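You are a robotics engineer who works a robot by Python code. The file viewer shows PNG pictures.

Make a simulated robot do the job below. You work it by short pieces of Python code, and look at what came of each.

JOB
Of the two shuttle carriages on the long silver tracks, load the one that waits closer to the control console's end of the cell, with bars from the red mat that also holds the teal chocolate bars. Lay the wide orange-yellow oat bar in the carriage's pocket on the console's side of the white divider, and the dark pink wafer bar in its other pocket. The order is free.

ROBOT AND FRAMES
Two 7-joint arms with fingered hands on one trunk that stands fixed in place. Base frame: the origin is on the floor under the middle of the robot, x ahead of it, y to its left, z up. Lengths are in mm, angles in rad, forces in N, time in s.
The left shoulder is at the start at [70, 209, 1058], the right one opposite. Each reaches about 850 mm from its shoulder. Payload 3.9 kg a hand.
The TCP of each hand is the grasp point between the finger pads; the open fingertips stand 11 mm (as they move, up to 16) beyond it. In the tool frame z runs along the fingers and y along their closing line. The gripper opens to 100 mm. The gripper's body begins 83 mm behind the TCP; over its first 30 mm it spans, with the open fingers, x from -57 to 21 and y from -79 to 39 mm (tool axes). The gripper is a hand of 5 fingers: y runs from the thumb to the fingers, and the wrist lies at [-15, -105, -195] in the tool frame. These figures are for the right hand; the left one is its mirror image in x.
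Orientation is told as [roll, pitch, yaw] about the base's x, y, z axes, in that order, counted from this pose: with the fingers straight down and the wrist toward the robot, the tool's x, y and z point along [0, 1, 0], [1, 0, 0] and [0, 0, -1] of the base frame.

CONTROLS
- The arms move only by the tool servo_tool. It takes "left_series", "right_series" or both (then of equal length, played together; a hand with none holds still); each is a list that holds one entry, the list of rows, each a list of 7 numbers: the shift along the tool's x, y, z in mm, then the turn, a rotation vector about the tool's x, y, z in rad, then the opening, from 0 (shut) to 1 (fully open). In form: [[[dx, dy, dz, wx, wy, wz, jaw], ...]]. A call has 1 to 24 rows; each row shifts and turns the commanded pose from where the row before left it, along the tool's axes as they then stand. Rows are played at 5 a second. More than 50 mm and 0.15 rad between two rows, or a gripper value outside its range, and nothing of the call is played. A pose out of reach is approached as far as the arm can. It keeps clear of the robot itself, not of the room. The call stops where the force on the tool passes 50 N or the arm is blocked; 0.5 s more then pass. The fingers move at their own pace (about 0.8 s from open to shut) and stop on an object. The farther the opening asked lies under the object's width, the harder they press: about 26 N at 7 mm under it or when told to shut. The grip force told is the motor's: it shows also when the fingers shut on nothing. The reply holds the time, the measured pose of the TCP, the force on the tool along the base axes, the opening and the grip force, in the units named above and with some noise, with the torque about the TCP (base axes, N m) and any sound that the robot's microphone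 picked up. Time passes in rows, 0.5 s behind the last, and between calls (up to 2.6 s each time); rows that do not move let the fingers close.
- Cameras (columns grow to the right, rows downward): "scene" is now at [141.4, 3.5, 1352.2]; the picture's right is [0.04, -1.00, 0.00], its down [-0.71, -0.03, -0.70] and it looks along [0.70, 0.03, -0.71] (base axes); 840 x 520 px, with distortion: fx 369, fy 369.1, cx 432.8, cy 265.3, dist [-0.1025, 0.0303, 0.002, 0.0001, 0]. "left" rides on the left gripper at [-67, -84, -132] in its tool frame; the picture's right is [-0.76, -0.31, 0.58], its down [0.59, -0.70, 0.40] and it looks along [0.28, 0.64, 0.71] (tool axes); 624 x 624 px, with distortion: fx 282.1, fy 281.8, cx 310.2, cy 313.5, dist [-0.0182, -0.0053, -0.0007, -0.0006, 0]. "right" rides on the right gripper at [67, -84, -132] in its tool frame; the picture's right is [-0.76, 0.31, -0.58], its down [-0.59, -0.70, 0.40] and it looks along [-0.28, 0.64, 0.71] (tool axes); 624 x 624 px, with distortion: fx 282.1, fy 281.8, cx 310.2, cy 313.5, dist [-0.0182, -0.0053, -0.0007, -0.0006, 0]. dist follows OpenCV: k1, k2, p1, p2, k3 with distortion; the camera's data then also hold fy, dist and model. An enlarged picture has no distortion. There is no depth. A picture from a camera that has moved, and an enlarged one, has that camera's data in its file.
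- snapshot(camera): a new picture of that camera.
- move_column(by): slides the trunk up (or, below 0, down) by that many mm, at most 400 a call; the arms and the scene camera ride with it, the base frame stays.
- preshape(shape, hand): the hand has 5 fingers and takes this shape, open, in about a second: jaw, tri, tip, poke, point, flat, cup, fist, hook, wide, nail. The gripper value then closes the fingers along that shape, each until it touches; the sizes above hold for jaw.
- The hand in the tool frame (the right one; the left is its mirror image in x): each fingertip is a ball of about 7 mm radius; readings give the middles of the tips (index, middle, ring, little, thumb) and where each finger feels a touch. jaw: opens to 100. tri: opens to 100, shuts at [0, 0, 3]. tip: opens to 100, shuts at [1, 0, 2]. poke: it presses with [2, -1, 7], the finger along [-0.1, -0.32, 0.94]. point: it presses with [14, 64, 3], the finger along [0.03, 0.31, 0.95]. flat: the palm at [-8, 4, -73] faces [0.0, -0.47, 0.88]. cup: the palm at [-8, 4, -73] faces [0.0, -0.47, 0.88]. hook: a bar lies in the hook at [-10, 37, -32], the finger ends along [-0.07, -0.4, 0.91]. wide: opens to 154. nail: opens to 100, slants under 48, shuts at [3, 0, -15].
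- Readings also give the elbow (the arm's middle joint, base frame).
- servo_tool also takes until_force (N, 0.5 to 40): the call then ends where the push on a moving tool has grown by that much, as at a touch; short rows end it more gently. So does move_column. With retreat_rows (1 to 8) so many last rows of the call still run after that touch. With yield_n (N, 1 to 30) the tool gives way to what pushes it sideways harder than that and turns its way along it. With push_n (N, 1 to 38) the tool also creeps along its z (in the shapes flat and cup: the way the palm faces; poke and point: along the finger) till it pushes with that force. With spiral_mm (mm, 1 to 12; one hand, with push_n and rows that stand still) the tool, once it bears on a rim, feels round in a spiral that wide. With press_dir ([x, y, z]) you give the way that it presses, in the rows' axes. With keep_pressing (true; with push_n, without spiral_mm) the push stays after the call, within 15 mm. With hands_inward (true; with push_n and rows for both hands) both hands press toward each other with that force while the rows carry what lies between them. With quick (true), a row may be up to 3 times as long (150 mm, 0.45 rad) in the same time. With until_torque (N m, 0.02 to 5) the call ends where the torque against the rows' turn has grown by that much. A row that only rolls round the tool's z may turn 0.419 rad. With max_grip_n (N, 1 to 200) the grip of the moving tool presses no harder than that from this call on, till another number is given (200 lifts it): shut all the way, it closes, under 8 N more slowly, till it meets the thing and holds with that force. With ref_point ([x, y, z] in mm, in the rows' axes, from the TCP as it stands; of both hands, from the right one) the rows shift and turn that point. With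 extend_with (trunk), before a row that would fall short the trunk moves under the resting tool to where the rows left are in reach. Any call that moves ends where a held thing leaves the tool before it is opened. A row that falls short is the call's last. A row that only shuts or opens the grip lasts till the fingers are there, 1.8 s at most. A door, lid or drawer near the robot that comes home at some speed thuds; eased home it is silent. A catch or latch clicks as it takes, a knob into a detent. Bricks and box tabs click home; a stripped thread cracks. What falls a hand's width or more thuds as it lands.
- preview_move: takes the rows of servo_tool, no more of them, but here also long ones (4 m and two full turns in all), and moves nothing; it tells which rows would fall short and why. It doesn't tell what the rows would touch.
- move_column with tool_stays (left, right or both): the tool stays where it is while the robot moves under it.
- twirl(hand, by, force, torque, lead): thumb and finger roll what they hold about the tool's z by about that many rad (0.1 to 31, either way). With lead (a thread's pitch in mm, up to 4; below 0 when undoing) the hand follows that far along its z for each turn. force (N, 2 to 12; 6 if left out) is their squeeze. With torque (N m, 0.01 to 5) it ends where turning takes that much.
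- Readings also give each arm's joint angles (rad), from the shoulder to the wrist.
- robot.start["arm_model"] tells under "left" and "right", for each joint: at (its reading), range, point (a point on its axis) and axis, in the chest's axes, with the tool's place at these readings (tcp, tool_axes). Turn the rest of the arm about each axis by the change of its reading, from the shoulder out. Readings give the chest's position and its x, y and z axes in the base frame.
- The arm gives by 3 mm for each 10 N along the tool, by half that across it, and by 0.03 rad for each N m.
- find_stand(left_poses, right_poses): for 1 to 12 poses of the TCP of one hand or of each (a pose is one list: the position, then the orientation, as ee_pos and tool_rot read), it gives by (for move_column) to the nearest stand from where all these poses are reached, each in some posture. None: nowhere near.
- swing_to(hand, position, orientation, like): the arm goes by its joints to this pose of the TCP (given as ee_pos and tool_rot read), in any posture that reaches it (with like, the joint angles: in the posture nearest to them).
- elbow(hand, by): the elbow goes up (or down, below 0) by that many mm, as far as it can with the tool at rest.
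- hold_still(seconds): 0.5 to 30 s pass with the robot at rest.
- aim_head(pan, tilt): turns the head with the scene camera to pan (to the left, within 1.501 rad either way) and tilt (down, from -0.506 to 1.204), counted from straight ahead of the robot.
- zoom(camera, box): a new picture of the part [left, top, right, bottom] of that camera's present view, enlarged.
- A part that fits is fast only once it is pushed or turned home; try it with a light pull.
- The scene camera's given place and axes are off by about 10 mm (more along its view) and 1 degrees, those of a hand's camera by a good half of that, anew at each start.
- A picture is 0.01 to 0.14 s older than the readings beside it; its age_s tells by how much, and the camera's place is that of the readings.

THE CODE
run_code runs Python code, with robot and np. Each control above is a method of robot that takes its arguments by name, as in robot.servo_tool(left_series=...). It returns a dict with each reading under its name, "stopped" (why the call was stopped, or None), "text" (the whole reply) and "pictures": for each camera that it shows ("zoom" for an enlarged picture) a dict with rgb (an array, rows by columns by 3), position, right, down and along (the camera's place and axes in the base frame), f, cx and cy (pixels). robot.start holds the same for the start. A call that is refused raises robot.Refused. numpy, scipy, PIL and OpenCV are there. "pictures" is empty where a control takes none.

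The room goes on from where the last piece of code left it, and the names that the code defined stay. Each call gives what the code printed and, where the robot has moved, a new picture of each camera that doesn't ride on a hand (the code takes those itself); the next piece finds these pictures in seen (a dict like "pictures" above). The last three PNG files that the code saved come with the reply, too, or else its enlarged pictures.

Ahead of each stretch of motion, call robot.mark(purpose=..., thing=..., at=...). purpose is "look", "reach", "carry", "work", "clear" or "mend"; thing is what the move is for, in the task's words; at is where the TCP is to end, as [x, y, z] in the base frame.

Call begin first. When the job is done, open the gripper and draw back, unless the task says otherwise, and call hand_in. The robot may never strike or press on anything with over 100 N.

Request:
begin()

```text
The code runs in /workdir/runs/start0.
time: 0.0
left_ee_pos: [456.2, 264.4, 1124.3]
left_tool_rot: [0.0, 0.001, 0.177]
left_wrist_force: [0.0, 0.9, 0.2]
left_moment: [-0.01, 0.02, -0.01]
left_finger_gap: 99.8
left_grasp_force: 0.0
left_shape: jaw
left_fingertips: [[-6.4, 55.6, -0.4], [10.9, 57.1, 3.7], [27.3, 58.5, -0.2], [42.8, 54.1, -21.0], [1.2, -57.5, 3.1]]
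left_joint angles: [2.878, 1.189, 0.949, 2.016, 1.107, 1.887, -2.857]
left_elbow: [122.6, 467.6, 1177.1]
right_ee_pos: [575.5, -166.1, 1096.4]
right_tool_rot: [-0.001, -0.001, 0.175]
right_wrist_force: [0.4, 0.2, -0.2]
right_moment: [0.02, 0.01, -0.01]
right_finger_gap: 100.0
right_grasp_force: 0.0
right_shape: jaw
right_fingertips: [[6.3, 54.7, -0.5], [-11.0, 57.6, 3.8], [-28.1, 57.4, -0.1], [-43.1, 52.7, -21.0], [0.2, -58.3, 3.8]]
right_joint angles: [2.681, 0.71, 0.789, 1.66, 1.672, 1.222, -2.936]
right_elbow: [194.5, -382.3, 1257.2]
trunk travel left (down, up): [-700.0, 140.0]
chest position: [0.4, 0.2, 1058.6]
chest axes: [[1.0, 0.0, 0.0], [0.0, 1.0, 0.0], [0.0, 0.0, 1.0]]
head pan, tilt: [0.038, 0.794]
at 0 s; pictures: scene
```

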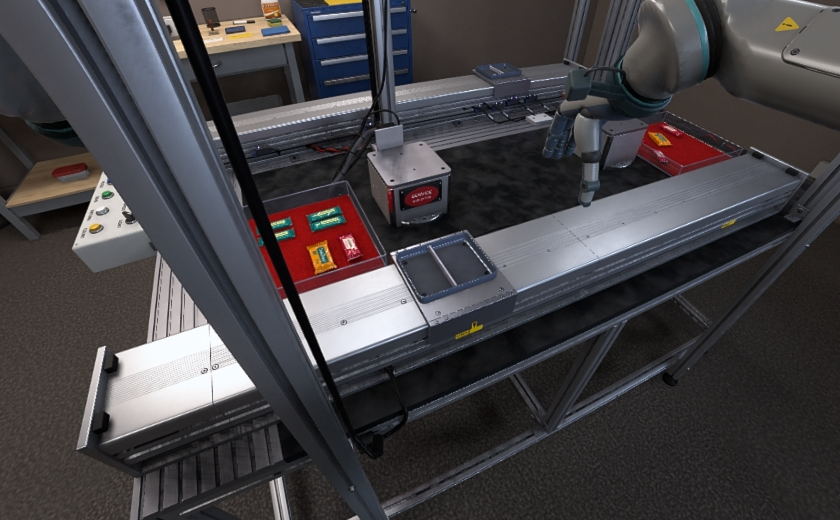

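```python
from PIL import Image
print(robot.start.keys())
for k,v in robot.start['pictures'].items():
    print(k,{a:b for a,b in v.items() if a!='rgb'})
def save(p,name,scale=1):
    im=Image.fromarray(p['rgb'].astype(np.uint8))
    if scale!=1: im=im.resize((int(im.width*scale),int(im.height*scale)),Image.LANCZOS)
    im.save(name)
z1=robot.zoom(camera='scene',box=[230,170,410,310])['pictures']['zoom']; save(z1,'z1.png')
L0=robot.snapshot(camera='left')['pictures']['left']; save(L0,'L0.png',1.5)
R0=robot.snapshot(camera='right')['pictures']['right']; save(R0,'R0.png',1.5)
for p in (z1,L0,R0): print({a:b for a,b in p.items() if a!='rgb'},p['rgb'].shape)
print(robot.start['arm_model'])
```

```text
dict_keys(['stopped', 'text', 'time', 'left_ee_pos', 'left_tool_rot', 'left_wrist_force', 'left_moment', 'left_finger_gap', 'left_grasp_force', 'left_shape', 'left_fingertips', 'left_joint angles', 'left_elbow', 'right_ee_pos', 'right_tool_rot', 'right_wrist_force', 'right_moment', 'right_finger_gap', 'right_grasp_force', 'right_shape', 'right_fingertips', 'right_joint angles', 'right_elbow', 'trunk travel left (down, up)', 'chest position', 'chest axes', 'head pan, tilt', 'pictures', 'arm_model'])
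scene {'position': array([ 141.4,    3.5, 1352.2]), 'right': array([ 0.0384, -0.9993,  0.    ]), 'down': array([-0.7133, -0.0274, -0.7004]), 'along': array([ 0.6998,  0.0269, -0.7138]), 'f': 369.0, 'cx': 432.8, 'cy': 265.3, 'fy': 369.1, 'dist': array([-1.025e-01,  3.030e-02,  2.000e-03,  1.000e-04,  0.000e+00]), 'model': 'radial', 'age_s': 0.048}
right {'position': array([ 481.2, -115.1, 1227.5]), 'right': array([ 0.4337, -0.692 ,  0.5771]), 'down': array([-0.5906, -0.702 , -0.3979]), 'along': array([ 0.6805, -0.1683, -0.7131]), 'f': 282.1, 'cx': 310.2, 'cy': 313.5, 'fy': 281.8, 'dist': array([-0.0182, -0.0053, -0.0007, -0.0006,  0.    ]), 'model': 'radial', 'age_s': 0.035}
left {'position': array([ 384.5,  185.7, 1256.4]), 'right': array([-0.1697, -0.7984, -0.5778]), 'down': array([-0.795 ,  0.4573, -0.3985]), 'along': array([ 0.5823,  0.3917, -0.7124]), 'f': 282.1, 'cx': 310.2, 'cy': 313.5, 'fy': 281.8, 'dist': array([-0.0182, -0.0053, -0.0007, -0.0006,  0.    ]), 'model': 'radial', 'age_s': 0.034}
{'position': array([ 141.4,    3.5, 1352.2]), 'right': array([ 0.0384, -0.9993,  0.    ]), 'down': array([-0.7133, -0.0274, -0.7004]), 'along': array([ 0.6998,  0.0269, -0.7138]), 'f': 1321.0, 'cx': 837.9, 'cy': 355.1, 'age_s': 0.048} (519, 840, 3)
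{'position': array([ 384.5,  185.7, 1256.4]), 'right': array([-0.1697, -0.7984, -0.5778]), 'down': array([-0.795 ,  0.4573, -0.3985]), 'along': array([ 0.5823,  0.3917, -0.7124]), 'f': 282.1, 'cx': 310.2, 'cy': 313.5, 'fy': 281.8, 'dist': array([-0.0182, -0.0053, -0.0007, -0.0006,  0.    ]), 'model': 'radial', 'age_s': 0.034} (624, 624, 3)
{'position': array([ 481.2, -115.1, 1227.5]), 'right': array([ 0.4337, -0.692 ,  0.5771]), 'down': array([-0.5906, -0.702 , -0.3979]), 'along': array([ 0.6805, -0.1683, -0.7131]), 'f': 282.1, 'cx': 310.2, 'cy': 313.5, 'fy': 281.8, 'dist': array([-0.0182, -0.0053, -0.0007, -0.0006,  0.    ]), 'model': 'radial', 'age_s': 0.035} (624, 624, 3)
{'left': {'at': [2.87875, 1.18944, 0.95016, 2.01638, 1.10654, 1.88635, -2.85798], 'range': [[-1.15192, 2.96706], [-0.40143, 2.56563], [-2.56563, 2.56563], [0.03491, 2.51327], [-2.86234, 2.86234], [-2.86234, 2.86234], [-3.00197, 3.00197]], 'point': [[70.0, 139.5, 0.0], [70.0, 208.7, 0.0], [78.3, 289.0, 31.1], [120.3, 467.2, 120.7], [201.8, 415.6, 177.3], [348.9, 261.4, 261.3], [381.5, 267.1, 217.4]], 'axis': [[0.0, -1.0, 0.0], [-0.9657, 0.0, 0.2598], [-0.0967, -0.9281, -0.3595], [0.6454, 0.2165, -0.7325], [-0.6421, 0.6732, -0.3667], [-0.251, 0.8002, 0.5446], [-0.5928, -0.1044, 0.7986]], 'slides': [False, False, False, False, False, False, False], 'tcp': [455.1, 264.8, 66.4], 'tool_axes': [[-0.1745, 0.9847, -0.0008], [0.9847, 0.1745, 0.0001], [0.0002, -0.0008, -1.0]]}, 'right': {'at': [2.68083, 0.71087, 0.78906, 1.66068, 1.67272, 1.22243, -2.93547], 'range': [[-1.15192, 2.96706], [-0.40143, 2.56563], [-2.56563, 2.56563], [0.03491, 2.51327], [-2.86234, 2.86234], [-2.86234, 2.86234], [-3.00197, 3.00197]], 'point': [[70.0, -139.5, 0.0], [70.0, -208.8, 0.0], [99.1, -265.2, 58.7], [191.9, -380.8, 198.6], [290.7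, -334.6, 223.3], [474.7, -198.5, 232.5], [507.3, -192.7, 188.6]], 'axis': [[0.0, -1.0, 0.0], [0.8957, 0.0, -0.4446], [0.3369, -0.6525, 0.6788], [-0.4313, 0.5339, 0.7273], [0.8033, 0.5942, 0.0402], [0.0101, 0.8624, -0.5061], [0.5928, 0.1044, -0.7986]], 'slides': [False, False, False, False, False, False, False], 'tcp': [575.7, -165.5, 37.5], 'tool_axes': [[-0.1734, 0.9848, 0.0001], [0.9848, 0.1734, 0.0001], [0.0001, 0.0001, -1.0]]}}
at 0 s; pictures: z1.png, L0.png, R0.png
```

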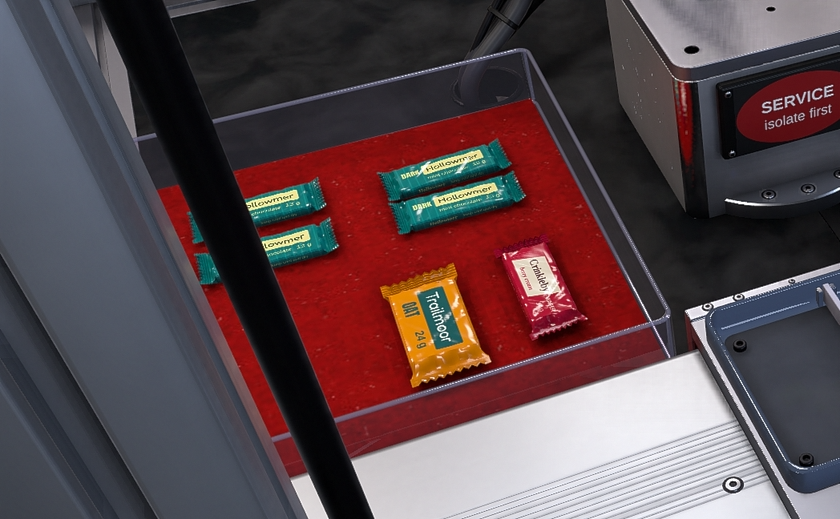

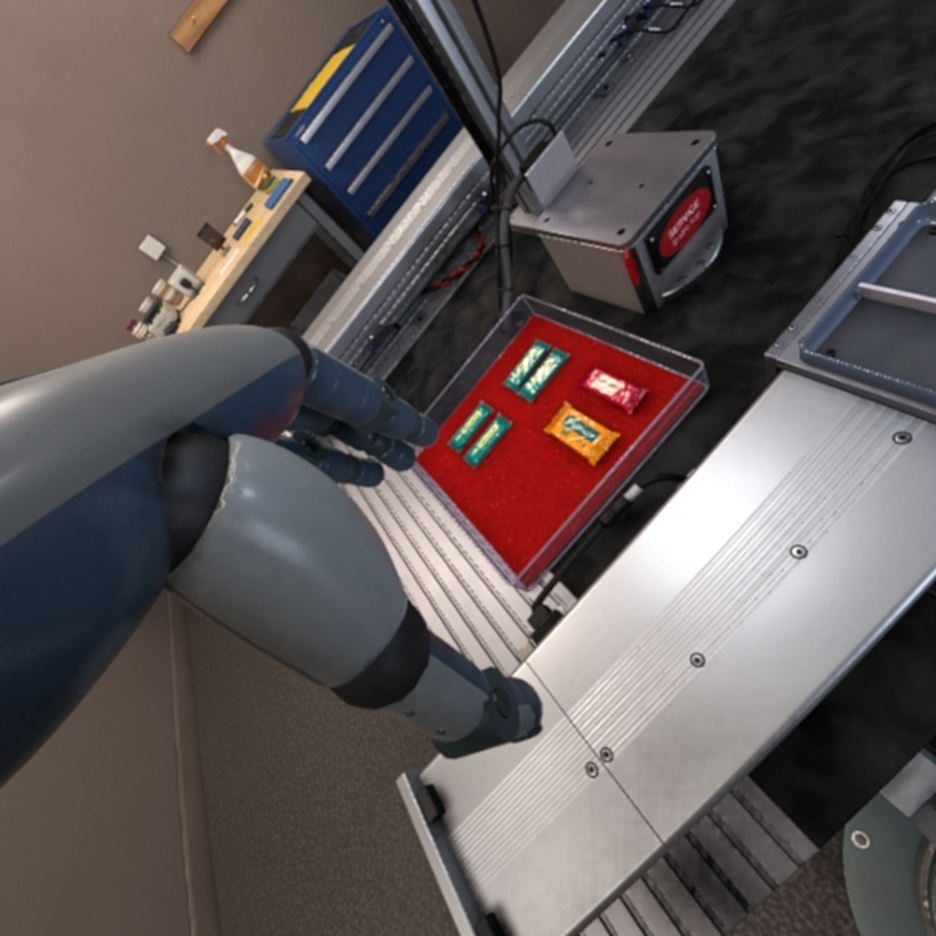

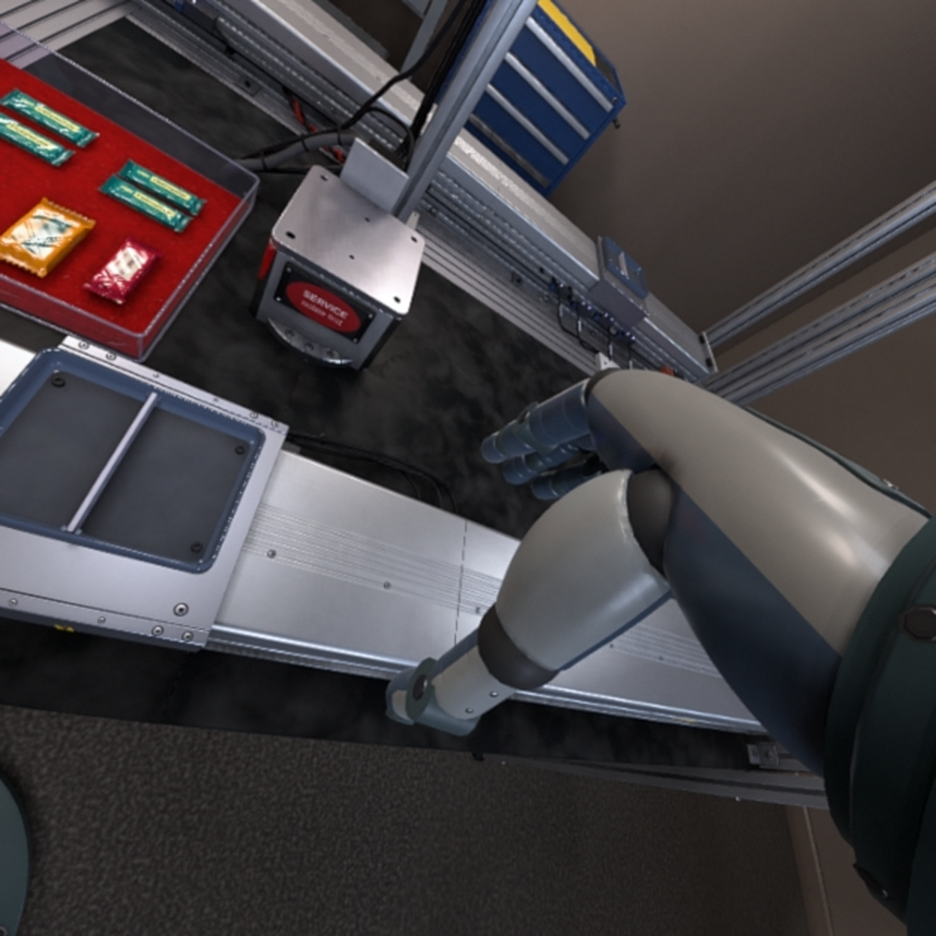

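```python
z2=robot.zoom(camera='scene',box=[375,215,535,335])['pictures']['zoom']; save(z2,'z2.png')
zl=robot.zoom(camera='left',box=[280,190,480,390])['pictures']['zoom']; save(zl,'zl.png')
zr=robot.zoom(camera='right',box=[0,60,190,250])['pictures']['zoom']; save(zr,'zr.png')
for p in (z2,zl,zr): print({a:b for a,b in p.items() if a!='rgb'},p['rgb'].shape)
```

```text
{'position': array([ 141.4,    3.5, 1352.2]), 'right': array([ 0.0384, -0.9993,  0.    ]), 'down': array([-0.7133, -0.0274, -0.7004]), 'along': array([ 0.6998,  0.0269, -0.7138]), 'f': 1580.8, 'cx': 323.0, 'cy': 217.9, 'age_s': 0.048} (519, 840, 3)
{'position': array([ 384.5,  185.7, 1256.4]), 'right': array([-0.1697, -0.7984, -0.5778]), 'down': array([-0.795 ,  0.4573, -0.3985]), 'along': array([ 0.5823,  0.3917, -0.7124]), 'f': 869.1, 'cx': 93.7, 'cy': 385.1, 'age_s': 0.034} (624, 624, 3)
{'position': array([ 481.2, -115.1, 1227.5]), 'right': array([ 0.4337, -0.692 ,  0.5771]), 'down': array([-0.5906, -0.702 , -0.3979]), 'along': array([ 0.6805, -0.1683, -0.7131]), 'f': 831.1, 'cx': 979.2, 'cy': 806.2, 'age_s': 0.035} (624, 624, 3)
at 0 s; pictures: z2.png, zl.png, zr.png
```

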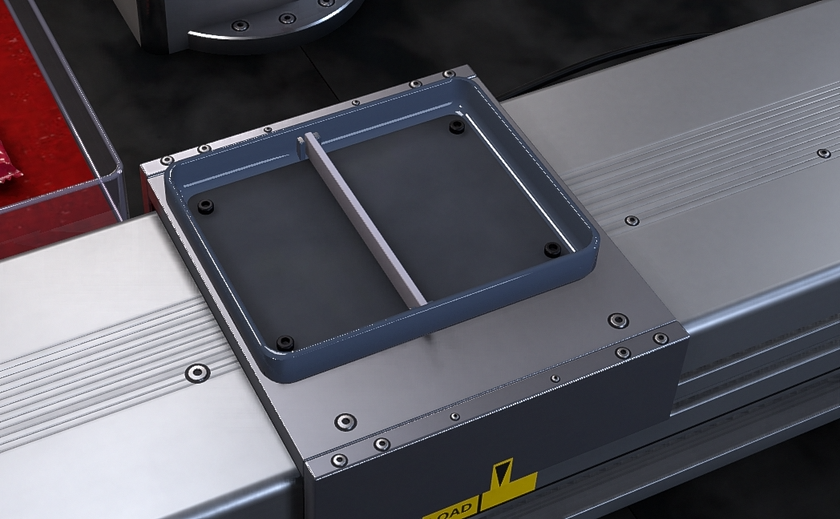

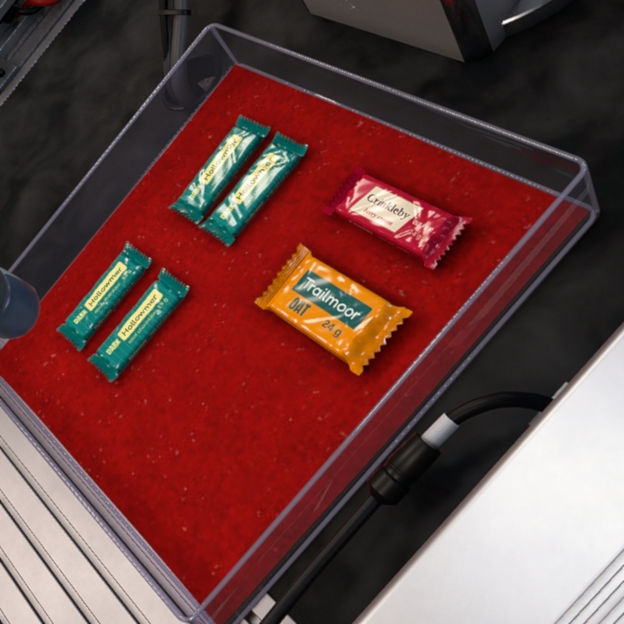

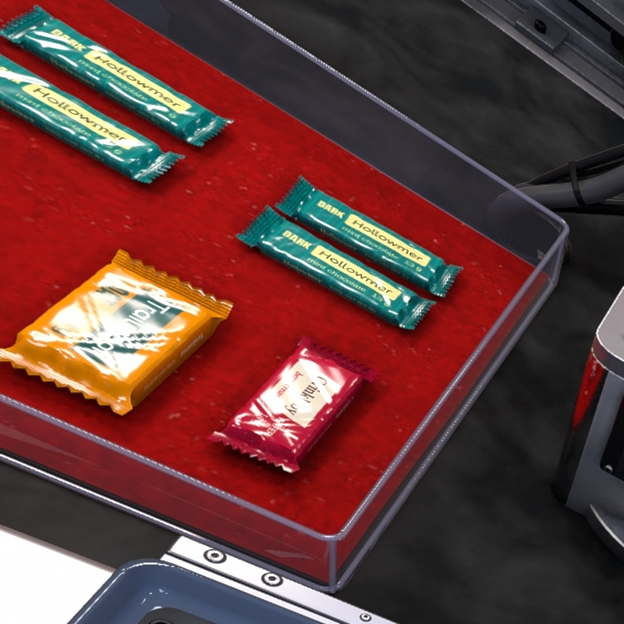

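```python
zr2=robot.zoom(camera='right',box=[0,210,220,440])['pictures']['zoom']; save(zr2,'zr2.png')
zl2=robot.zoom(camera='left',box=[470,110,624,310])['pictures']['zoom']; save(zl2,'zl2.png')
z3=robot.zoom(camera='scene',box=[440,30,780,200])['pictures']['zoom']; save(z3,'z3.png')
for p in (zr2,zl2,z3): print({a:b for a,b in p.items() if a!='rgb'},p['rgb'].shape)
```

```text
{'position': array([ 481.2, -115.1, 1227.5]), 'right': array([ 0.4337, -0.692 ,  0.5771]), 'down': array([-0.5906, -0.702 , -0.3979]), 'along': array([ 0.6805, -0.1683, -0.7131]), 'f': 735.9, 'cx': 850.7, 'cy': 279.3, 'age_s': 0.035} (624, 624, 3)
{'position': array([ 384.5,  185.7, 1256.4]), 'right': array([-0.1697, -0.7984, -0.5778]), 'down': array([-0.795 ,  0.4573, -0.3985]), 'along': array([ 0.5823,  0.3917, -0.7124]), 'f': 828.9, 'cx': -414.2, 'cy': 633.8, 'age_s': 0.034} (624, 624, 3)
{'position': array([ 141.4,    3.5, 1352.2]), 'right': array([ 0.0384, -0.9993,  0.    ]), 'down': array([-0.7133, -0.0274, -0.7004]), 'along': array([ 0.6998,  0.0269, -0.7138]), 'f': 829.3, 'cx': -16.3, 'cy': 624.9, 'age_s': 0.048} (519, 840, 3)
at 0 s; pictures: zr2.png, zl2.png, z3.png
```

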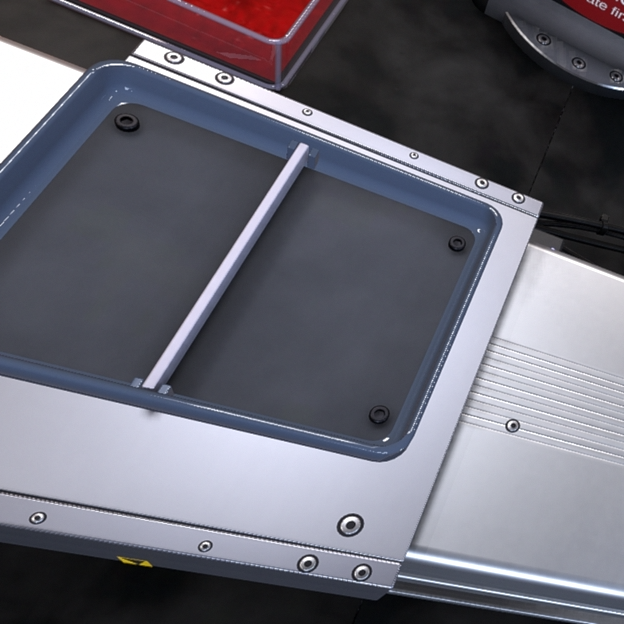

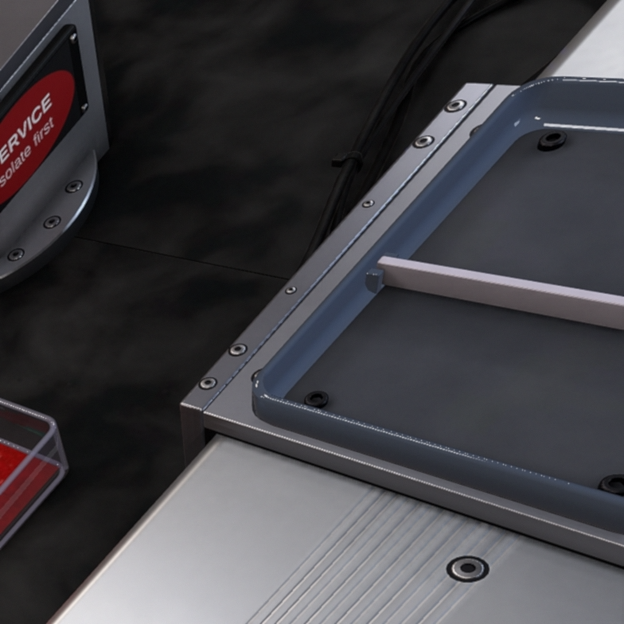

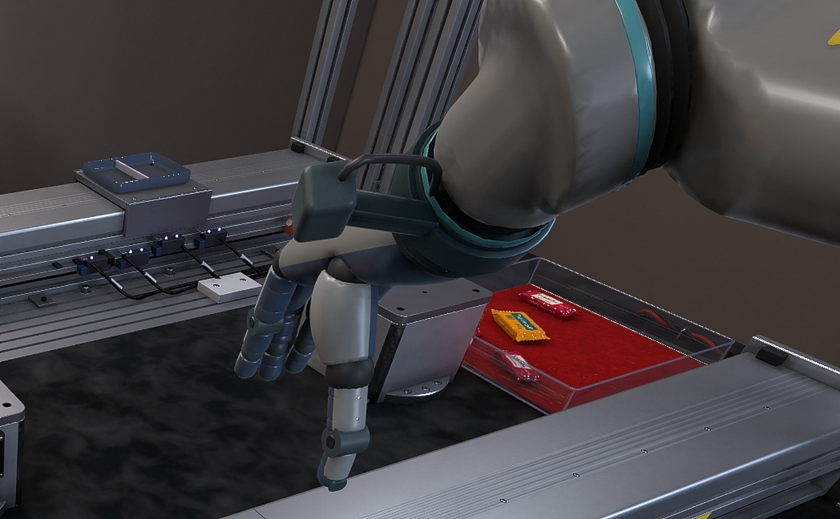

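```python
import cv2
from scipy.spatial.transform import Rotation as Rot
from scipy.optimize import least_squares
S0=robot.start['pictures']['scene']
def norm_xy(p,uv):
    u,v=uv
    if 'dist' in p:
        K=np.array([[p['f'],0,p['cx']],[0,p.get('fy',p['f']),p['cy']],[0,0,1.]])
        x,y=cv2.undistortPointsIter(np.array([[[u,v]]],float),K,np.array(p['dist']),None,None,(3,100,1e-9))[0,0]
    else: x,y=(u-p['cx'])/p['f'],(v-p['cy'])/p['f']
    return x,y
def ray(p,uv):
    x,y=norm_xy(p,uv)
    d=x*p['right']+y*p['down']+p['along']; return np.array(p['position'],float),d/np.linalg.norm(d)
def tri(obs):
    A=np.zeros((3,3));b=np.zeros(3);rs=[ray(p,uv) for p,uv in obs]
    for o,d in rs:
        M=np.eye(3)-np.outer(d,d);A+=M;b+=M@o
    X=np.linalg.solve(A,b)
    return X,[round(float(np.linalg.norm(np.cross(X-o,d))),1) for o,d in rs]
def onz(p,uv,z):
    o,d=ray(p,uv);return o+d*(z-o[2])/d[2]
def proj(p,X):
    v=np.array(X,float)-p['position'];c=np.array([v@p['right'],v@p['down'],v@p['along']])
    if 'dist' in p:
        K=np.array([[p['f'],0,p['cx']],[0,p.get('fy',p['f']),p['cy']],[0,0,1.]])
        return cv2.projectPoints(c[None],np.zeros(3),np.zeros(3),K,np.array(p['dist']))[0][0,0]
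    return np.array([p['cx']+p['f']*c[0]/c[2],p['cy']+p['f']*c[1]/c[2]])
F={
'c_s1':[(z2,(167,160)),(zr2,(174,57)),(zl2,(208,383))],
'c_s2':[(z2,(205,149)),(zr2,(224,77)),(zl2,(238,349))],
'c_s3':[(z2,(268,130)),(zr2,(307,111)),(zl2,(291,290))],
'c_s4':[(z2,(356,102)),(zr2,(414,155)),(zl2,(368,203))],
'c_s5':[(z2,(416,84)),(zr2,(482,183)),(zl2,(423,141))],
'c_s6':[(z2,(449,74)),(zr2,(518,198)),(zl2,(456,105))],
'p_FL':[(z2,(205,206)),(zr2,(127,121)),(zl2,(316,398))],
'p_FR':[(z2,(457,126)),(zr2,(457,243)),(zl2,(552,140))],
'p_NR':[(z2,(552,249)),(zr2,(379,414))],
'p_NL':[(z2,(285,342)),(zl2,(617,483))],
'div_far':[(z2,(309,135)),(zr2,(303,146)),(zl2,(381,261))],
'c_big':[(z2,(618,320)),(zr2,(350,524))],
'c_n1':[(z2,(661,338)),(zr2,(362,572))],
'c_n2':[(z2,(623,352)),(zr2,(308,563))],
'c_n3':[(z2,(555,378)),(zr2,(205,546))],
'c_n4':[(z2,(455,416)),(zr2,(38,518))],
'trk_R':[(z2,(632,220)),(zr2,(513,425))],
'trk_L':[(z2,(198,372)),(zl2,(468,568))],
'base1':[(z2,(241,25)),(zr2,(544,38)),(zl2,(16,255))],
'base2':[(z2,(287,18)),(zr2,(579,63)),(zl2,(52,222))],
'oat_FL':[(z1,(380,288)),(zl,(256,302)),(zr,(119,250))],
'oat_FR':[(z1,(454,263)),(zl,(301,244)),(zr,(234,304))],
'oat_NR':[(z1,(491,361)),(zl,(412,312)),(zr,(124,414))],
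'oat_NL':[(z1,(413,387)),(zl,(359,374))],
'pk_FL':[(z1,(495,251)),(zl,(324,209)),(zr,(304,337))],
'pk_FR':[(z1,(546,235)),(zl,(358,168)),(zr,(378,373))],
'pk_NR':[(z1,(587,318)),(zl,(471,220)),(zr,(293,472))],
'pk_NL':[(z1,(533,339)),(zl,(433,269)),(zr,(208,437))],
'tray_FRtop':[(z1,(524,49)),(zl,(213,25)),(zr,(566,224))],
'tray_NRtop':[(z1,(667,315)),(zl,(585,163)),(zr,(334,539))],
'mat_FR':[(z1,(532,98)),(zl,(236,64))],
'teal_a':[(z1,(497,139)),(zl,(241,115)),(zr,(462,268))],
'teal_b':[(z1,(525,197)),(zl,(309,147)),(zr,(413,330))],
}
for k,o in F.items():
    X,r=tri(o);print(k,X.round(1),r)
```

```text
c_s1 [609.3  77.2 914.3] [9.5, 2.4, 8.1]
c_s2 [615.9  62.5 915.4] [9.6, 2.3, 8.3]
c_s3 [627.7  37.1 916.5] [10.1, 2.7, 8.5]
c_s4 [644.5   1.  918.6] [10.3, 3.2, 8.5]
c_s5 [656.2 -24.1 919.7] [10.5, 3.4, 8.6]
c_s6 [662.3 -38.2 920.8] [10.8, 3.6, 8.7]
p_FL [578.8  58.5 919.2] [9.6, 2.5, 7.9]
p_FR [624.9 -40.3 924.4] [10.3, 3.3, 8.0]
p_NR [564.5 -71.6 905.3] [2.8, 2.8]
p_NL [502.4  26.8 929.8] [7.1, 7.1]
div_far [610.   19.5 930.2] [9.8, 2.8, 8.2]
c_big [531.8 -94.5 902.5] [2.6, 2.6]
c_n1 [ 522.8 -109.5  903.6] [2.7, 2.7]
c_n2 [515.5 -94.7 903.5] [2.6, 2.6]
c_n3 [502.6 -68.9 903.1] [2.5, 2.5]
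c_n4 [484.3 -32.1 902.7] [2.3, 2.3]
trk_R [ 600.  -109.   886.7] [3.1, 3.1]
trk_L [503.3  58.5 909.6] [6.7, 6.7]
base1 [836.4  67.4 806.5] [11.7, 3.1, 10.4]
base2 [842.4  41.4 807.6] [12.3, 3.9, 10.8]
oat_FL [741.8 306.3 797.2] [8.5, 9.7, 2.0]
oat_FR [761.6 263.4 802.2] [8.8, 9.6, 1.9]
oat_NR [678.7 221.8 798.6] [8.1, 8.1, 1.4]
oat_NL [660.1 264.7 794.9] [7.8, 7.8]
pk_FL [779.8 241.5 798.4] [9.9, 10.7, 2.1]
pk_FR [795.4 211.  799.5] [10.1, 10.2, 2.0]
pk_NR [713.  169.7 803.1] [8.8, 8.5, 2.0]
pk_NL [698.  200.6 799.1] [8.5, 8.4, 1.4]
tray_FRtop [961.8 252.5 835.1] [12.9, 12.9, 3.3]
tray_NRtop [684.3 113.2 836.3] [10.3, 9.5, 2.8]
mat_FR [934.  249.6 814.5] [12.0, 12.0]
teal_a [901.9 266.3 798.2] [11.7, 12.4, 2.8]
teal_b [837.1 233.1 797.6] [11.0, 11.1, 2.3]
at 0 s; pictures: none, as the robot has not moved
```

```python
def R_of(rpy):
    R0_=np.array([[0,1,0],[1,0,0],[0,0,-1.]]).T
    return Rot.from_euler('xyz',rpy).as_matrix()@R0_
st=robot.start
def camid(p):
    if np.allclose(p['position'],S0['position'],atol=3): return 0
    if np.allclose(p['position'],L0['position'],atol=3): return 1
    return 2
def corr(p,c):
    Rm=Rot.from_rotvec(c[3:]).as_matrix();q=dict(p)
    q['position']=np.array(p['position'])+c[:3]
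    for k in('right','down','along'): q[k]=Rm@p[k]
    return q
F['div_far']=F['div_far']
names=list(F)
level=[['c_s1','c_s2','c_s5','c_s6','c_n1','c_n2'],['c_s3','c_s4','c_n3','c_n4'],['p_FL','p_FR','p_NR','p_NL'],['trk_R','trk_L'],['tray_FRtop','tray_NRtop'],['base1','base2']]
X0=np.array([tri(F[k])[0] for k in names])
def res(v):
    C=v[:18].reshape(3,6);X=v[18:].reshape(-1,3);r=[]
    for i,k in enumerate(names):
        s=3. if k[:2] in('oa','pk','te','tr','ma') and k[:3]!='trk' else 1.2
        for p,uv in F[k]:
            r+=list((proj(corr(p,C[camid(p)]),X[i])-uv)/s)
    for g in level:
        z=np.array([X[names.index(k),2] for k in g]);r+=list((z-z.mean())/0.3)
    for j,(sp,sr) in enumerate([(7,0.012),(4,0.007),(4,0.007)]):
        r+=list(C[j,:3]/sp)+list(C[j,3:]/sr)
    return np.array(r)
sol=least_squares(res,np.r_[np.zeros(18),X0.ravel()],x_scale=np.r_[np.tile([1,1,1,.002,.002,.002],3),np.ones(X0.size)])
C=sol.x[:18].reshape(3,6);XX=dict(zip(names,sol.x[18:].reshape(-1,3)))
np.set_printoptions(suppress=True,precision=4,linewidth=150)
print(C,sol.cost,len(sol.fun))
cov=np.linalg.inv(sol.jac.T@sol.jac);sd=np.sqrt(np.diag(cov))[18:].reshape(-1,3)
for i,k in enumerate(names):print(k,XX[k].round(1),sd[i].round(1))
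zs=robot.zoom(camera='scene',box=[530,100,640,220])['pictures']['zoom']
im=zs['rgb'].copy()
Rr=R_of(st['right_tool_rot'])
for t in st['right_fingertips']:
    P=np.array(st['right_ee_pos'])+Rr@t
    cv2.circle(im,tuple(int(a) for a in proj(zs,P)),3,(255,0,0),-1)
    cv2.circle(im,tuple(int(a) for a in proj(corr(zs,C[0]),P)),3,(0,255,0),-1)
Image.fromarray(im).save('a.png')
for nm,p,c,h in(('b',L0,C[1],'left'),('c',R0,C[2],'right')):
    im=cv2.resize(p['rgb'],None,fx=2,fy=2,interpolation=cv2.INTER_CUBIC);Rr=R_of(st[h+'_tool_rot'])
    for t in st[h+'_fingertips']:
        P=np.array(st[h+'_ee_pos'])+Rr@t
        cv2.circle(im,tuple(int(2*a) for a in proj(p,P)),3,(255,0,0),-1)
        cv2.circle(im,tuple(int(2*a) for a in proj(corr(p,c),P)),3,(0,255,0),-1)
    Image.fromarray(im[400:1100,350:950]).save(nm+'.png')
```

```text
[[-0.9962 -3.3168  4.1445  0.0005 -0.0086 -0.0083]
 [ 2.3973  0.5952 -8.8346  0.0026  0.0044  0.0016]
 [-2.0719  0.4877  7.4813  0.0025  0.0019  0.0024]] 10.353120534880093 214
c_s1 [607.1  77.4 920. ] [4.7 3.1 5.8]
c_s2 [614.2  62.9 920.1] [4.7 3.  5.8]
c_s3 [626.8  37.7 919.9] [4.9 3.  5.8]
c_s4 [645.    1.6 919.9] [5.1 3.1 5.8]
c_s5 [657.6 -23.7 920. ] [5.3 3.2 5.8]
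c_s6 [664.5 -38.2 920.1] [5.4 3.3 5.8]
p_FL [577.3  59.1 924.1] [4.3 3.  5.8]
p_FR [626.5 -40.  924.1] [4.9 3.2 5.8]
p_NR [557.6 -74.1 924.1] [4.  3.3 5.8]
p_NL [508.2  24.8 924.2] [3.6 2.9 5.8]
div_far [609.6  20.3 932.7] [4.6 3.  5.6]
c_big [526.6 -96.2 919.6] [3.7 3.5 5.9]
c_n1 [ 518.  -110.8  920. ] [3.7 3.6 5.8]
c_n2 [510.9 -96.4 920. ] [3.6 3.5 5.8]
c_n3 [498.3 -71.2 919.9] [3.5 3.2 5.8]
c_n4 [480.4 -35.3 919.9] [3.3 3.  5.8]
trk_R [ 591.8 -110.3  906.4] [4.5 3.7 6. ]
trk_L [507.9  57.4 906.4] [3.6 2.9 6. ]
base1 [833.9  67.  811.4] [8.6 3.6 7.8]
base2 [841.   41.2 811.4] [8.8 3.6 7.8]
oat_FL [730.5 297.7 814.5] [7.4 5.9 8.2]
oat_FR [751.3 257.  817.5] [7.7 5.4 8.2]
oat_NR [671.2 217.3 812.9] [6.2 4.7 8.1]
oat_NL [651.4 257.8 811.2] [ 7.7  5.5 10.3]
pk_FL [769.9 236.2 812.5] [8.  5.2 8.3]
pk_FR [786.6 207.  812. ] [8.3 4.8 8.3]
pk_NR [706.7 167.2 814.4] [6.8 4.2 8. ]
pk_NL [690.8 196.9 812.3] [6.5 4.5 8.1]
tray_FRtop [952.6 248.2 844.7] [11.   5.6  7.4]
tray_NRtop [680.1 112.2 844.7] [6.1 3.6 7.4]
mat_FR [955.2 250.3 801.5] [19.1  6.6 13.8]
teal_a [890.2 260.5 811.5] [10.5  5.9  8.6]
teal_b [827.2 228.4 810.4] [9.1 5.2 8.4]
at 0 s; pictures: a.png, b.png, c.png
```

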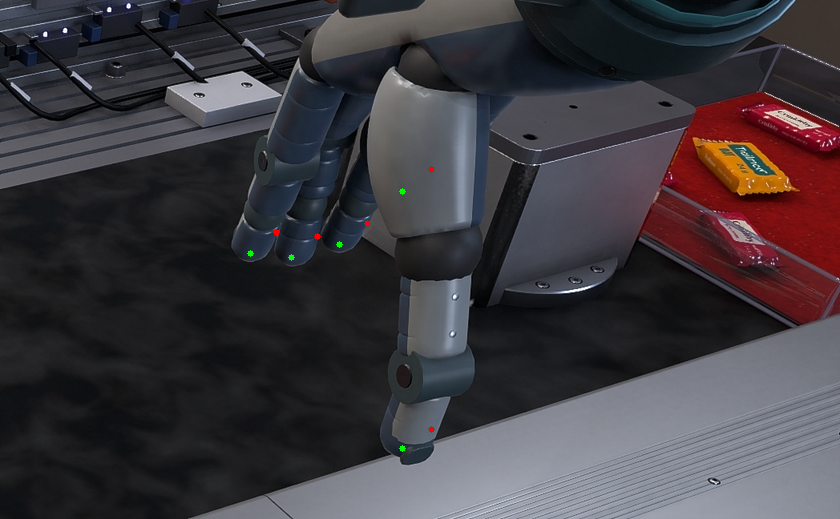

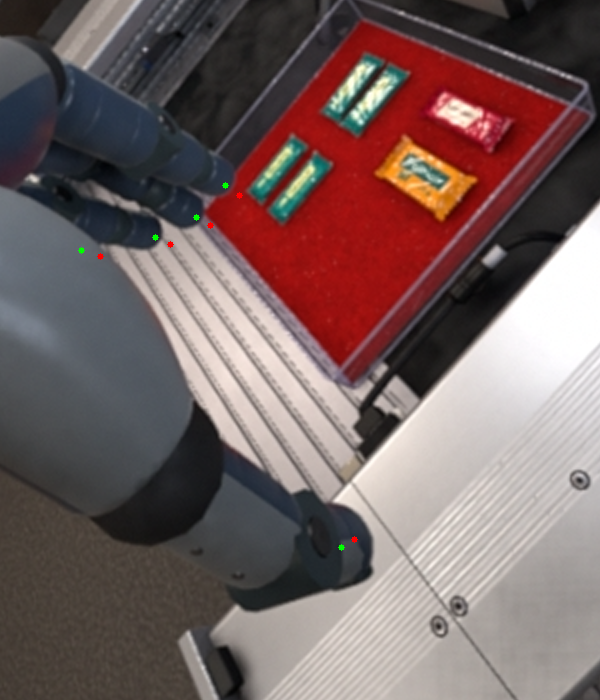

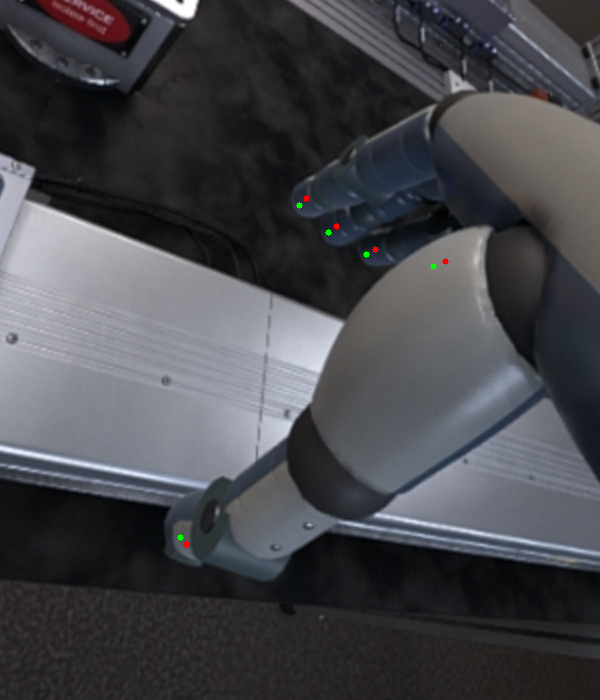

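```python
zp1=robot.zoom(camera='scene',box=[200,320,480,520])['pictures']['zoom']; save(zp1,'zp1.png')
zp2=robot.zoom(camera='scene',box=[0,0,420,300])['pictures']['zoom']; save(zp2,'zp2.png')
zp3=robot.zoom(camera='left',box=[404,404,624,624])['pictures']['zoom']; save(zp3,'zp3.png',1.4)
```

```text
at 0 s; pictures: zp1.png, zp2.png, zp3.png
```

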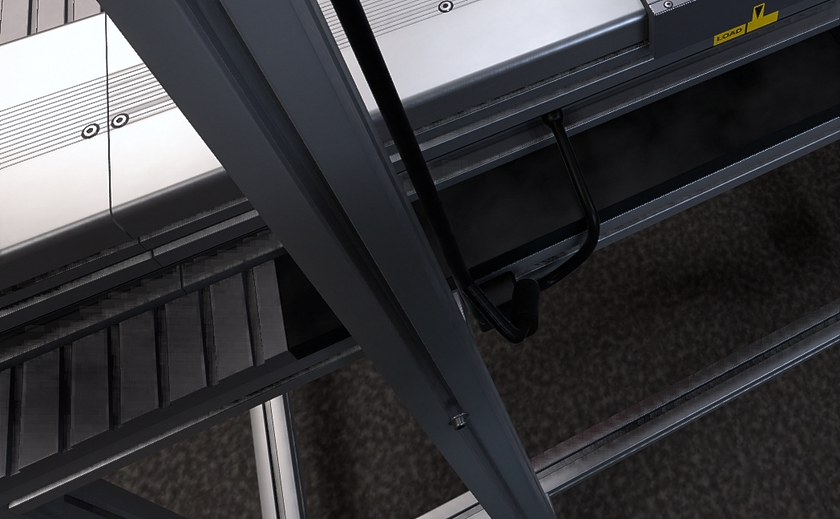

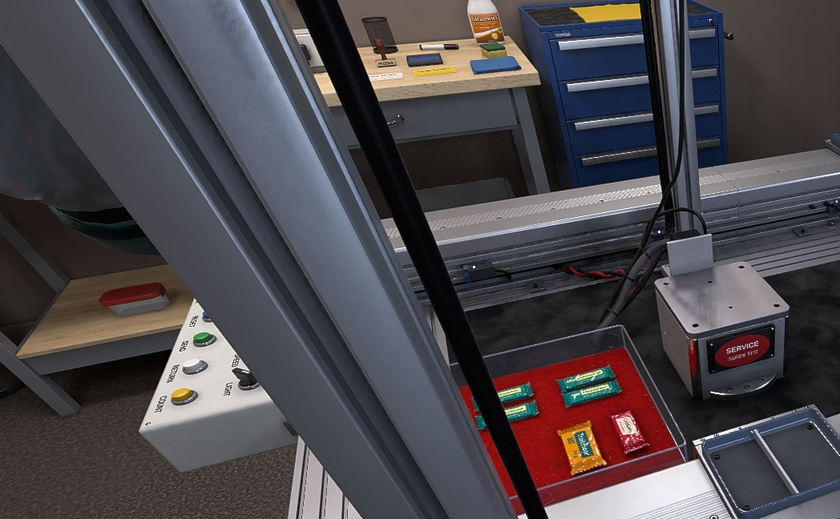

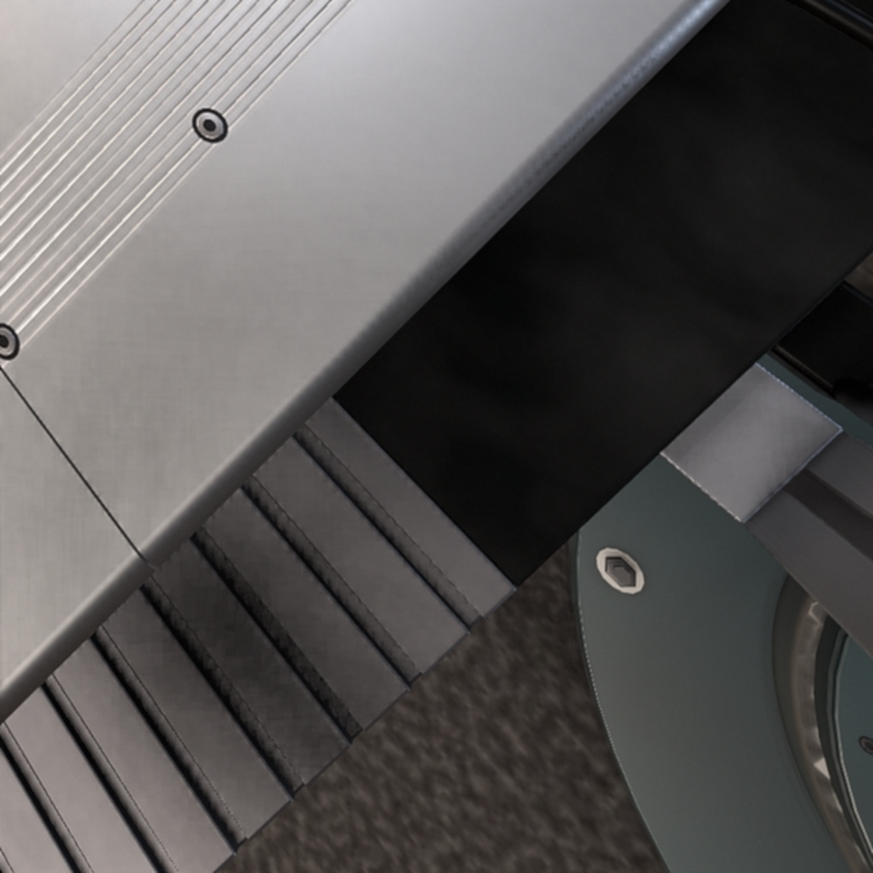

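```python
Rr=R_of(st['right_tool_rot']);Rl=R_of(st['left_tool_rot'])
tipsR=[np.array(st['right_ee_pos'])+Rr@t for t in st['right_fingertips']]
tipsL=[np.array(st['left_ee_pos'])+Rl@t for t in st['left_fingertips']]
known=[(zs,(251,244),tipsR[0],4),(zs,(294,248),tipsR[1],4),(zs,(343,236),tipsR[2],4),(zs,(402,441),tipsR[4],6),
 (R0,((305+350)/2,(201+400)/2),tipsR[0],1.5),(R0,((338+350)/2,(228+400)/2),tipsR[1],1.5),(R0,((374+350)/2,(251+400)/2),tipsR[2],1.5),
 (L0,((217+350)/2,(175+400)/2),tipsL[0],1.5),(L0,((186+350)/2,(210+400)/2),tipsL[1],1.5),(L0,((145+350)/2,(232+400)/2),tipsL[2],1.5)]
F['tab']=[(zp1,(297,357)),(zp3,(517/1.4,588/1.4))]
F['trk_a']=[(zp1,(121,121)),(zp3,(4/1.4,341/1.4))]
F['trk_b']=[(zp1,(446,6)),(zp3,(210/1.4,125/1.4))]
names=list(F)
level[3]=['trk_R','trk_L','trk_a','trk_b']
X0=np.array([tri(F[k])[0] for k in names])
def res2(v):
    C=v[:18].reshape(3,6);r=list(res(v))
    for p,uv,P,s in known: r+=list((proj(corr(p,C[camid(p)]),P)-uv)/s)
    return np.array(r)
sol=least_squares(res2,np.r_[np.zeros(18),X0.ravel()],x_scale=np.r_[np.tile([1,1,1,.002,.002,.002],3),np.ones(X0.size)])
C=sol.x[:18].reshape(3,6);XX=dict(zip(names,sol.x[18:].reshape(-1,3)))
print(C,sol.cost,len(sol.fun));print(sol.fun[-20:].round(1))
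cov=np.linalg.inv(sol.jac.T@sol.jac);sd=np.sqrt(np.diag(cov))[18:].reshape(-1,3)
for i,k in enumerate(names):print(k,XX[k].round(1),sd[i].round(1))
cc=lambda p:corr(p,C[camid(p)])
def az(p,uv):
    o,d=ray(cc(p),uv);return round(np.degrees(np.arctan2(d[1],d[0])),1)
print('post left',az(zp1,(100,0)),az(zp1,(360,350)),az(zp2,(0,42)),az(zp2,(365,519)))
print('post right',az(zp1,(315,0)),az(zp1,(548,490)),az(zp2,(268,0)),az(zp2,(518,519)))
print('cable',az(zp1,(347,0)),az(zp1,(462,280)),az(zp2,(315,0)),az(zp2,(535,519)))
zt=XX['tab'][2]
for uv in[(662,453),(758,362),(746,523),(843,431),(873,655),(850,290),(775,350)]:
    print(uv,onz(cc(zp3),np.array(uv)/1.4,zt).round(0),az(zp3,np.array(uv)/1.4))
for uv in [(462,280),(525,295),(360,350)]: print(onz(cc(zp1),uv,zt).round(0))
```

```text
[[-29.2323  19.2389  22.8932  -0.0148   0.0024  -0.0215]
 [  5.5663  -2.4161 -20.6545   0.0407   0.0071   0.0083]
 [ -4.6783   4.5017   6.1216  -0.0073   0.0039  -0.0031]] 5221.385455787967 248
[ 0.9  1.1 -0.4  1.  -1.3  0.9 -0.4 -1.5  1.1  0.6 -0.6  0.5  0.1  0.2 -1.1  0.2 -0.2 -0.1 -0.2 -0.2]
c_s1 [613.   88.9 896.5] [2.8 0.8 3.2]
c_s2 [620.6  73.7 896.4] [2.8 0.8 3.2]
c_s3 [634.   47.4 895.9] [2.9 0.7 3.2]
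c_s4 [653.5   9.7 895.4] [3.  0.7 3.2]
c_s5 [666.9 -16.4 895.3] [3.1 0.7 3.2]
c_s6 [674.4 -31.4 895.1] [3.2 0.7 3.2]
p_FL [581.6  69.9 901. ] [2.6 0.7 3.2]
p_FR [634.5 -33.  899.4] [2.9 0.7 3.2]
p_NR [560.2 -71.1 900.3] [2.4 0.8 3.2]
p_NL [511.5  34.2 900.4] [2.1 0.7 3.2]
div_far [615.5  29.4 910.6] [2.7 0.6 3.1]
c_big [526.6 -94.8 896. ] [2.2 0.9 3.3]
c_n1 [ 517.5 -110.6  895.9] [2.2 1.  3.2]
c_n2 [509.9 -94.9 895.9] [2.2 1.  3.2]
c_n3 [496.6 -67.5 895.5] [2.1 0.9 3.2]
c_n4 [477.7 -28.7 895.4] [2.  0.8 3.2]
trk_R [ 598.1 -111.1  878.4] [2.7 1.  3.4]
trk_L [512.1  67.4 878.6] [2.2 0.8 3.4]
base1 [860.3  78.  772.3] [5.4 1.4 4.7]
base2 [867.8  50.5 772.2] [5.5 1.3 4.7]
oat_FL [746.5 322.8 781.5] [5.  3.5 5.5]
oat_FR [767.9 279.  785.3] [5.1 3.1 5.4]
oat_NR [682.4 237.1 781.3] [4.1 2.5 5.2]
oat_NL [666.8 282.5 773.5] [7.4 3.7 9.8]
pk_FL [787.7 256.9 779.8] [5.4 2.9 5.5]
pk_FR [805.4 226.  779. ] [5.6 2.7 5.5]
pk_NR [719.9 184.  782.5] [4.5 2.1 5.2]
pk_NL [703.1 215.5 780.5] [4.3 2.3 5.2]
tray_FRtop [979.5 267.6 815.1] [7.1 3.1 4.5]
tray_NRtop [691.3 125.7 815.1] [3.9 1.5 4.5]
mat_FR [1003.6  275.5  752.8] [24.1  6.  17.6]
teal_a [916.6 282.6 777.2] [7.3 3.6 6. ]
teal_b [849.1 248.7 776.7] [6.3 3.1 5.7]
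tab [283.8 245.9 733.7] [1.7 2.  4.8]
trk_a [377.2 339.6 877.7] [1.7 2.3 3.4]
trk_b [438.6 220.6 878.1] [1.8 1.6 3.4]
post left 47.5 47.6 47.9 47.5
post right 33.6 30.4 34.6 33.6
cable 31.1 30.9 31.9 31.7
(662, 453) [316. 183. 734.] -179.6
(758, 362) [335. 145. 734.] -145.3
(746, 523) [298. 173. 734.] -173.5
(843, 431) [317. 137. 734.] -147.7
(873, 655) [268. 163. 734.] -170.5
(850, 290) [350. 113. 734.] -120.0
(775, 350) [338. 140. 734.] -140.1
[333. 155. 734.]
[324. 110. 734.]
[287. 214. 734.]
at 0 s; pictures: none, as the robot has not moved
```

```python
F['trk_b']=[(zp1,(446,6)),(L0,(798.5/1.5-.17,551.5/1.5-.17))]
X0=np.array([tri(F[k])[0] for k in names])
sol=least_squares(res2,np.r_[np.zeros(18),X0.ravel()],x_scale=np.r_[np.tile([1,1,1,.002,.002,.002],3),np.ones(X0.size)])
C=sol.x[:18].reshape(3,6);XX=dict(zip(names,sol.x[18:].reshape(-1,3)))
print(C,sol.cost,len(sol.fun));print(sol.fun[-20:].round(1))
cov=np.linalg.inv(sol.jac.T@sol.jac);sd=np.sqrt(np.diag(cov))[18:].reshape(-1,3)
for i,k in enumerate(names):print(k,XX[k].round(1),sd[i].round(1))
print('post left',az(zp1,(100,0)),az(zp1,(360,350)),az(zp2,(0,42)),az(zp2,(365,519)))
print('post right',az(zp1,(315,0)),az(zp1,(548,490)),az(zp2,(268,0)),az(zp2,(518,519)))
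print('cable',az(zp1,(347,0)),az(zp1,(462,280)),az(zp2,(315,0)),az(zp2,(535,519)))
zt=XX['tab'][2]
for uv in[(662,453),(758,362),(746,523),(843,431),(873,655),(850,290),(775,350)]:
    print(uv,onz(cc(zp3),np.array(uv)/1.4,zt).round(0),az(zp3,np.array(uv)/1.4))
for uv in [(462,280),(525,295),(360,350)]: print(onz(cc(zp1),uv,zt).round(0))
```

```text
[[ -1.205   -1.8985   2.9896   0.0008  -0.0059  -0.0108]
 [  1.2582   1.0874 -13.6407  -0.0012   0.0031   0.0013]
 [ -3.3071   1.2185   5.2641   0.0026   0.0044   0.0018]] 17.798903676193092 248
[ 0.2  0.4 -0.3  0.3 -0.4 -0.1  0.6 -0.2  0.6  0.1 -0.9  0.1  0.  -0.1 -0.4  0.6  0.2 -0.1  0.1 -0.7]
c_s1 [604.8  77.5 918.3] [2.6 0.7 2.9]
c_s2 [611.9  63.1 918.4] [2.6 0.7 2.9]
c_s3 [624.4  37.9 918.3] [2.7 0.6 2.9]
c_s4 [642.6   1.9 918.3] [2.8 0.6 2.9]
c_s5 [655.2 -23.3 918.3] [2.9 0.6 2.9]
c_s6 [662.1 -37.7 918.3] [2.9 0.7 2.9]
p_FL [575.1  59.3 922.5] [2.4 0.7 2.9]
p_FR [624.2 -39.5 922.3] [2.7 0.7 2.8]
p_NR [555.5 -73.5 922.4] [2.3 0.8 2.8]
p_NL [506.5  25.3 922.5] [2.  0.7 2.8]
div_far [607.4  20.6 931. ] [2.5 0.6 2.8]
c_big [524.5 -95.5 917.9] [2.1 0.9 2.9]
c_n1 [ 515.9 -110.1  918.3] [2.1 1.  2.9]
c_n2 [508.8 -95.7 918.3] [2.1 0.9 2.9]
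c_n3 [496.3 -70.5 918.2] [2.  0.8 2.9]
c_n4 [478.5 -34.7 918.2] [1.9 0.8 2.9]
trk_R [ 589.3 -109.6  905. ] [2.5 0.9 3. ]
trk_L [506.1  57.7 905.1] [2.  0.7 3. ]
base1 [830.   66.6 810.5] [4.7 1.2 4. ]
base2 [837.   40.9 810.5] [4.8 1.2 4. ]
oat_FL [726.8 295.8 814.1] [4.4 3.  4.8]
oat_FR [747.5 255.5 817. ] [4.6 2.6 4.7]
oat_NR [668.  216.1 812.6] [3.7 2.1 4.5]
oat_NL [646.4 255.7 813.3] [6.  2.9 7.8]
pk_FL [766.  234.8 812.1] [4.8 2.5 4.8]
pk_FR [782.6 205.8 811.5] [5.  2.3 4.8]
pk_NR [703.3 166.4 813.9] [4.  1.8 4.5]
pk_NL [687.4 195.9 811.9] [3.9 2.  4.6]
tray_FRtop [947.6 246.5 843.8] [6.3 2.7 4. ]
tray_NRtop [677.1 111.9 843.8] [3.5 1.3 4. ]
mat_FR [949.4 248.4 801.3] [16.3  4.2 11.8]
teal_a [885.5 258.7 810.9] [6.4 3.1 5.2]
teal_b [823.  226.9 809.9] [5.5 2.6 5. ]
tab [294.4 220.1 787.1] [1.6 1.6 4.1]
trk_a [379.5 310.7 905. ] [1.6 1.9 3. ]
trk_b [463.1 144.1 905. ] [1.9 1.2 3. ]
post left 48.3 48.7 48.5 48.4
post right 34.8 33.6 35.2 34.7
cable 32.3 32.7 32.6 32.8
(662, 453) [320. 168. 787.] -163.7
(758, 362) [337. 133. 787.] -132.2
(746, 523) [304. 159. 787.] -161.1
(843, 431) [320. 126. 787.] -137.0
(873, 655) [276. 150. 787.] -161.4
(850, 290) [350. 104. 787.] -113.2
(775, 350) [340. 128. 787.] -128.2
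[341. 130. 787.]
[333.  90. 787.]
[299. 183. 787.]
at 0 s; pictures: none, as the robot has not moved
```

```python
t_=XX['c_s6']-XX['c_s1']+XX['p_FR']-XX['p_FL']+XX['p_NR']-XX['p_NL']+XX['trk_R']-XX['trk_a'];t_[2]=0;T=t_/np.linalg.norm(t_);N=np.array([-T[1],T[0],0])
print(T,N,np.degrees(np.arctan2(T[1],T[0])))
def rect(p,c,z,half=(85,75),s=5,grid=10,marks=()):
    # picture right = T, picture up = N
    W,H=int(2*half[0]*s),int(2*half[1]*s)
    a,b=np.meshgrid((np.arange(W)-W/2)/s,-(np.arange(H)-H/2)/s)
    P=np.array([c[0],c[1],z])+a[...,None]*T+b[...,None]*N-p['position']
    x,y,w=P@p['right'],P@p['down'],P@p['along'];x=x/w;y=y/w
    if 'dist' in p:
        k1,k2,p1,p2,k3=p['dist'];r2=x*x+y*y;g=1+k1*r2+k2*r2*r2
        x,y=x*g+2*p1*x*y+p2*(r2+2*x*x),y*g+p1*(r2+2*y*y)+2*p2*x*y
    im=cv2.remap(p['rgb'],(p['cx']+p['f']*x).astype(np.float32),(p['cy']+p.get('fy',p['f'])*y).astype(np.float32),cv2.INTER_CUBIC)
    im=(255*(im/255.)**0.7).astype(np.uint8)
    if grid:
        for i in range(-int(half[0]//grid),int(half[0]//grid)+1):
            for j in range(-int(half[1]//grid),int(half[1]//grid)+1):
                cv2.circle(im,(int(W/2+i*grid*s),int(H/2-j*grid*s)),2 if (i==0 or j==0) else 1,(0,255,0),-1)
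    return im
PC=np.mean([XX[k] for k in('p_FL','p_FR','p_NR','p_NL')],0);print(PC)
zq=robot.zoom(camera='scene',box=[385,222,510,310])['pictures']['zoom']
Image.fromarray(np.hstack([rect(cc(zq),PC,920),rect(cc(zr2),PC,920)])).save('a.png')
Image.fromarray(np.hstack([rect(cc(zq),PC,935),rect(cc(zr2),PC,935)])).save('b.png')
Image.fromarray(np.hstack([rect(cc(zl2),PC,920),rect(cc(zl2),PC,935)])).save('c.png')
```

```text
[ 0.4458 -0.8951  0.    ] [0.8951 0.4458 0.    ] -63.52617775007642
[565.3321  -7.0663 922.4437]
at 0 s; pictures: a.png, b.png, c.png
```

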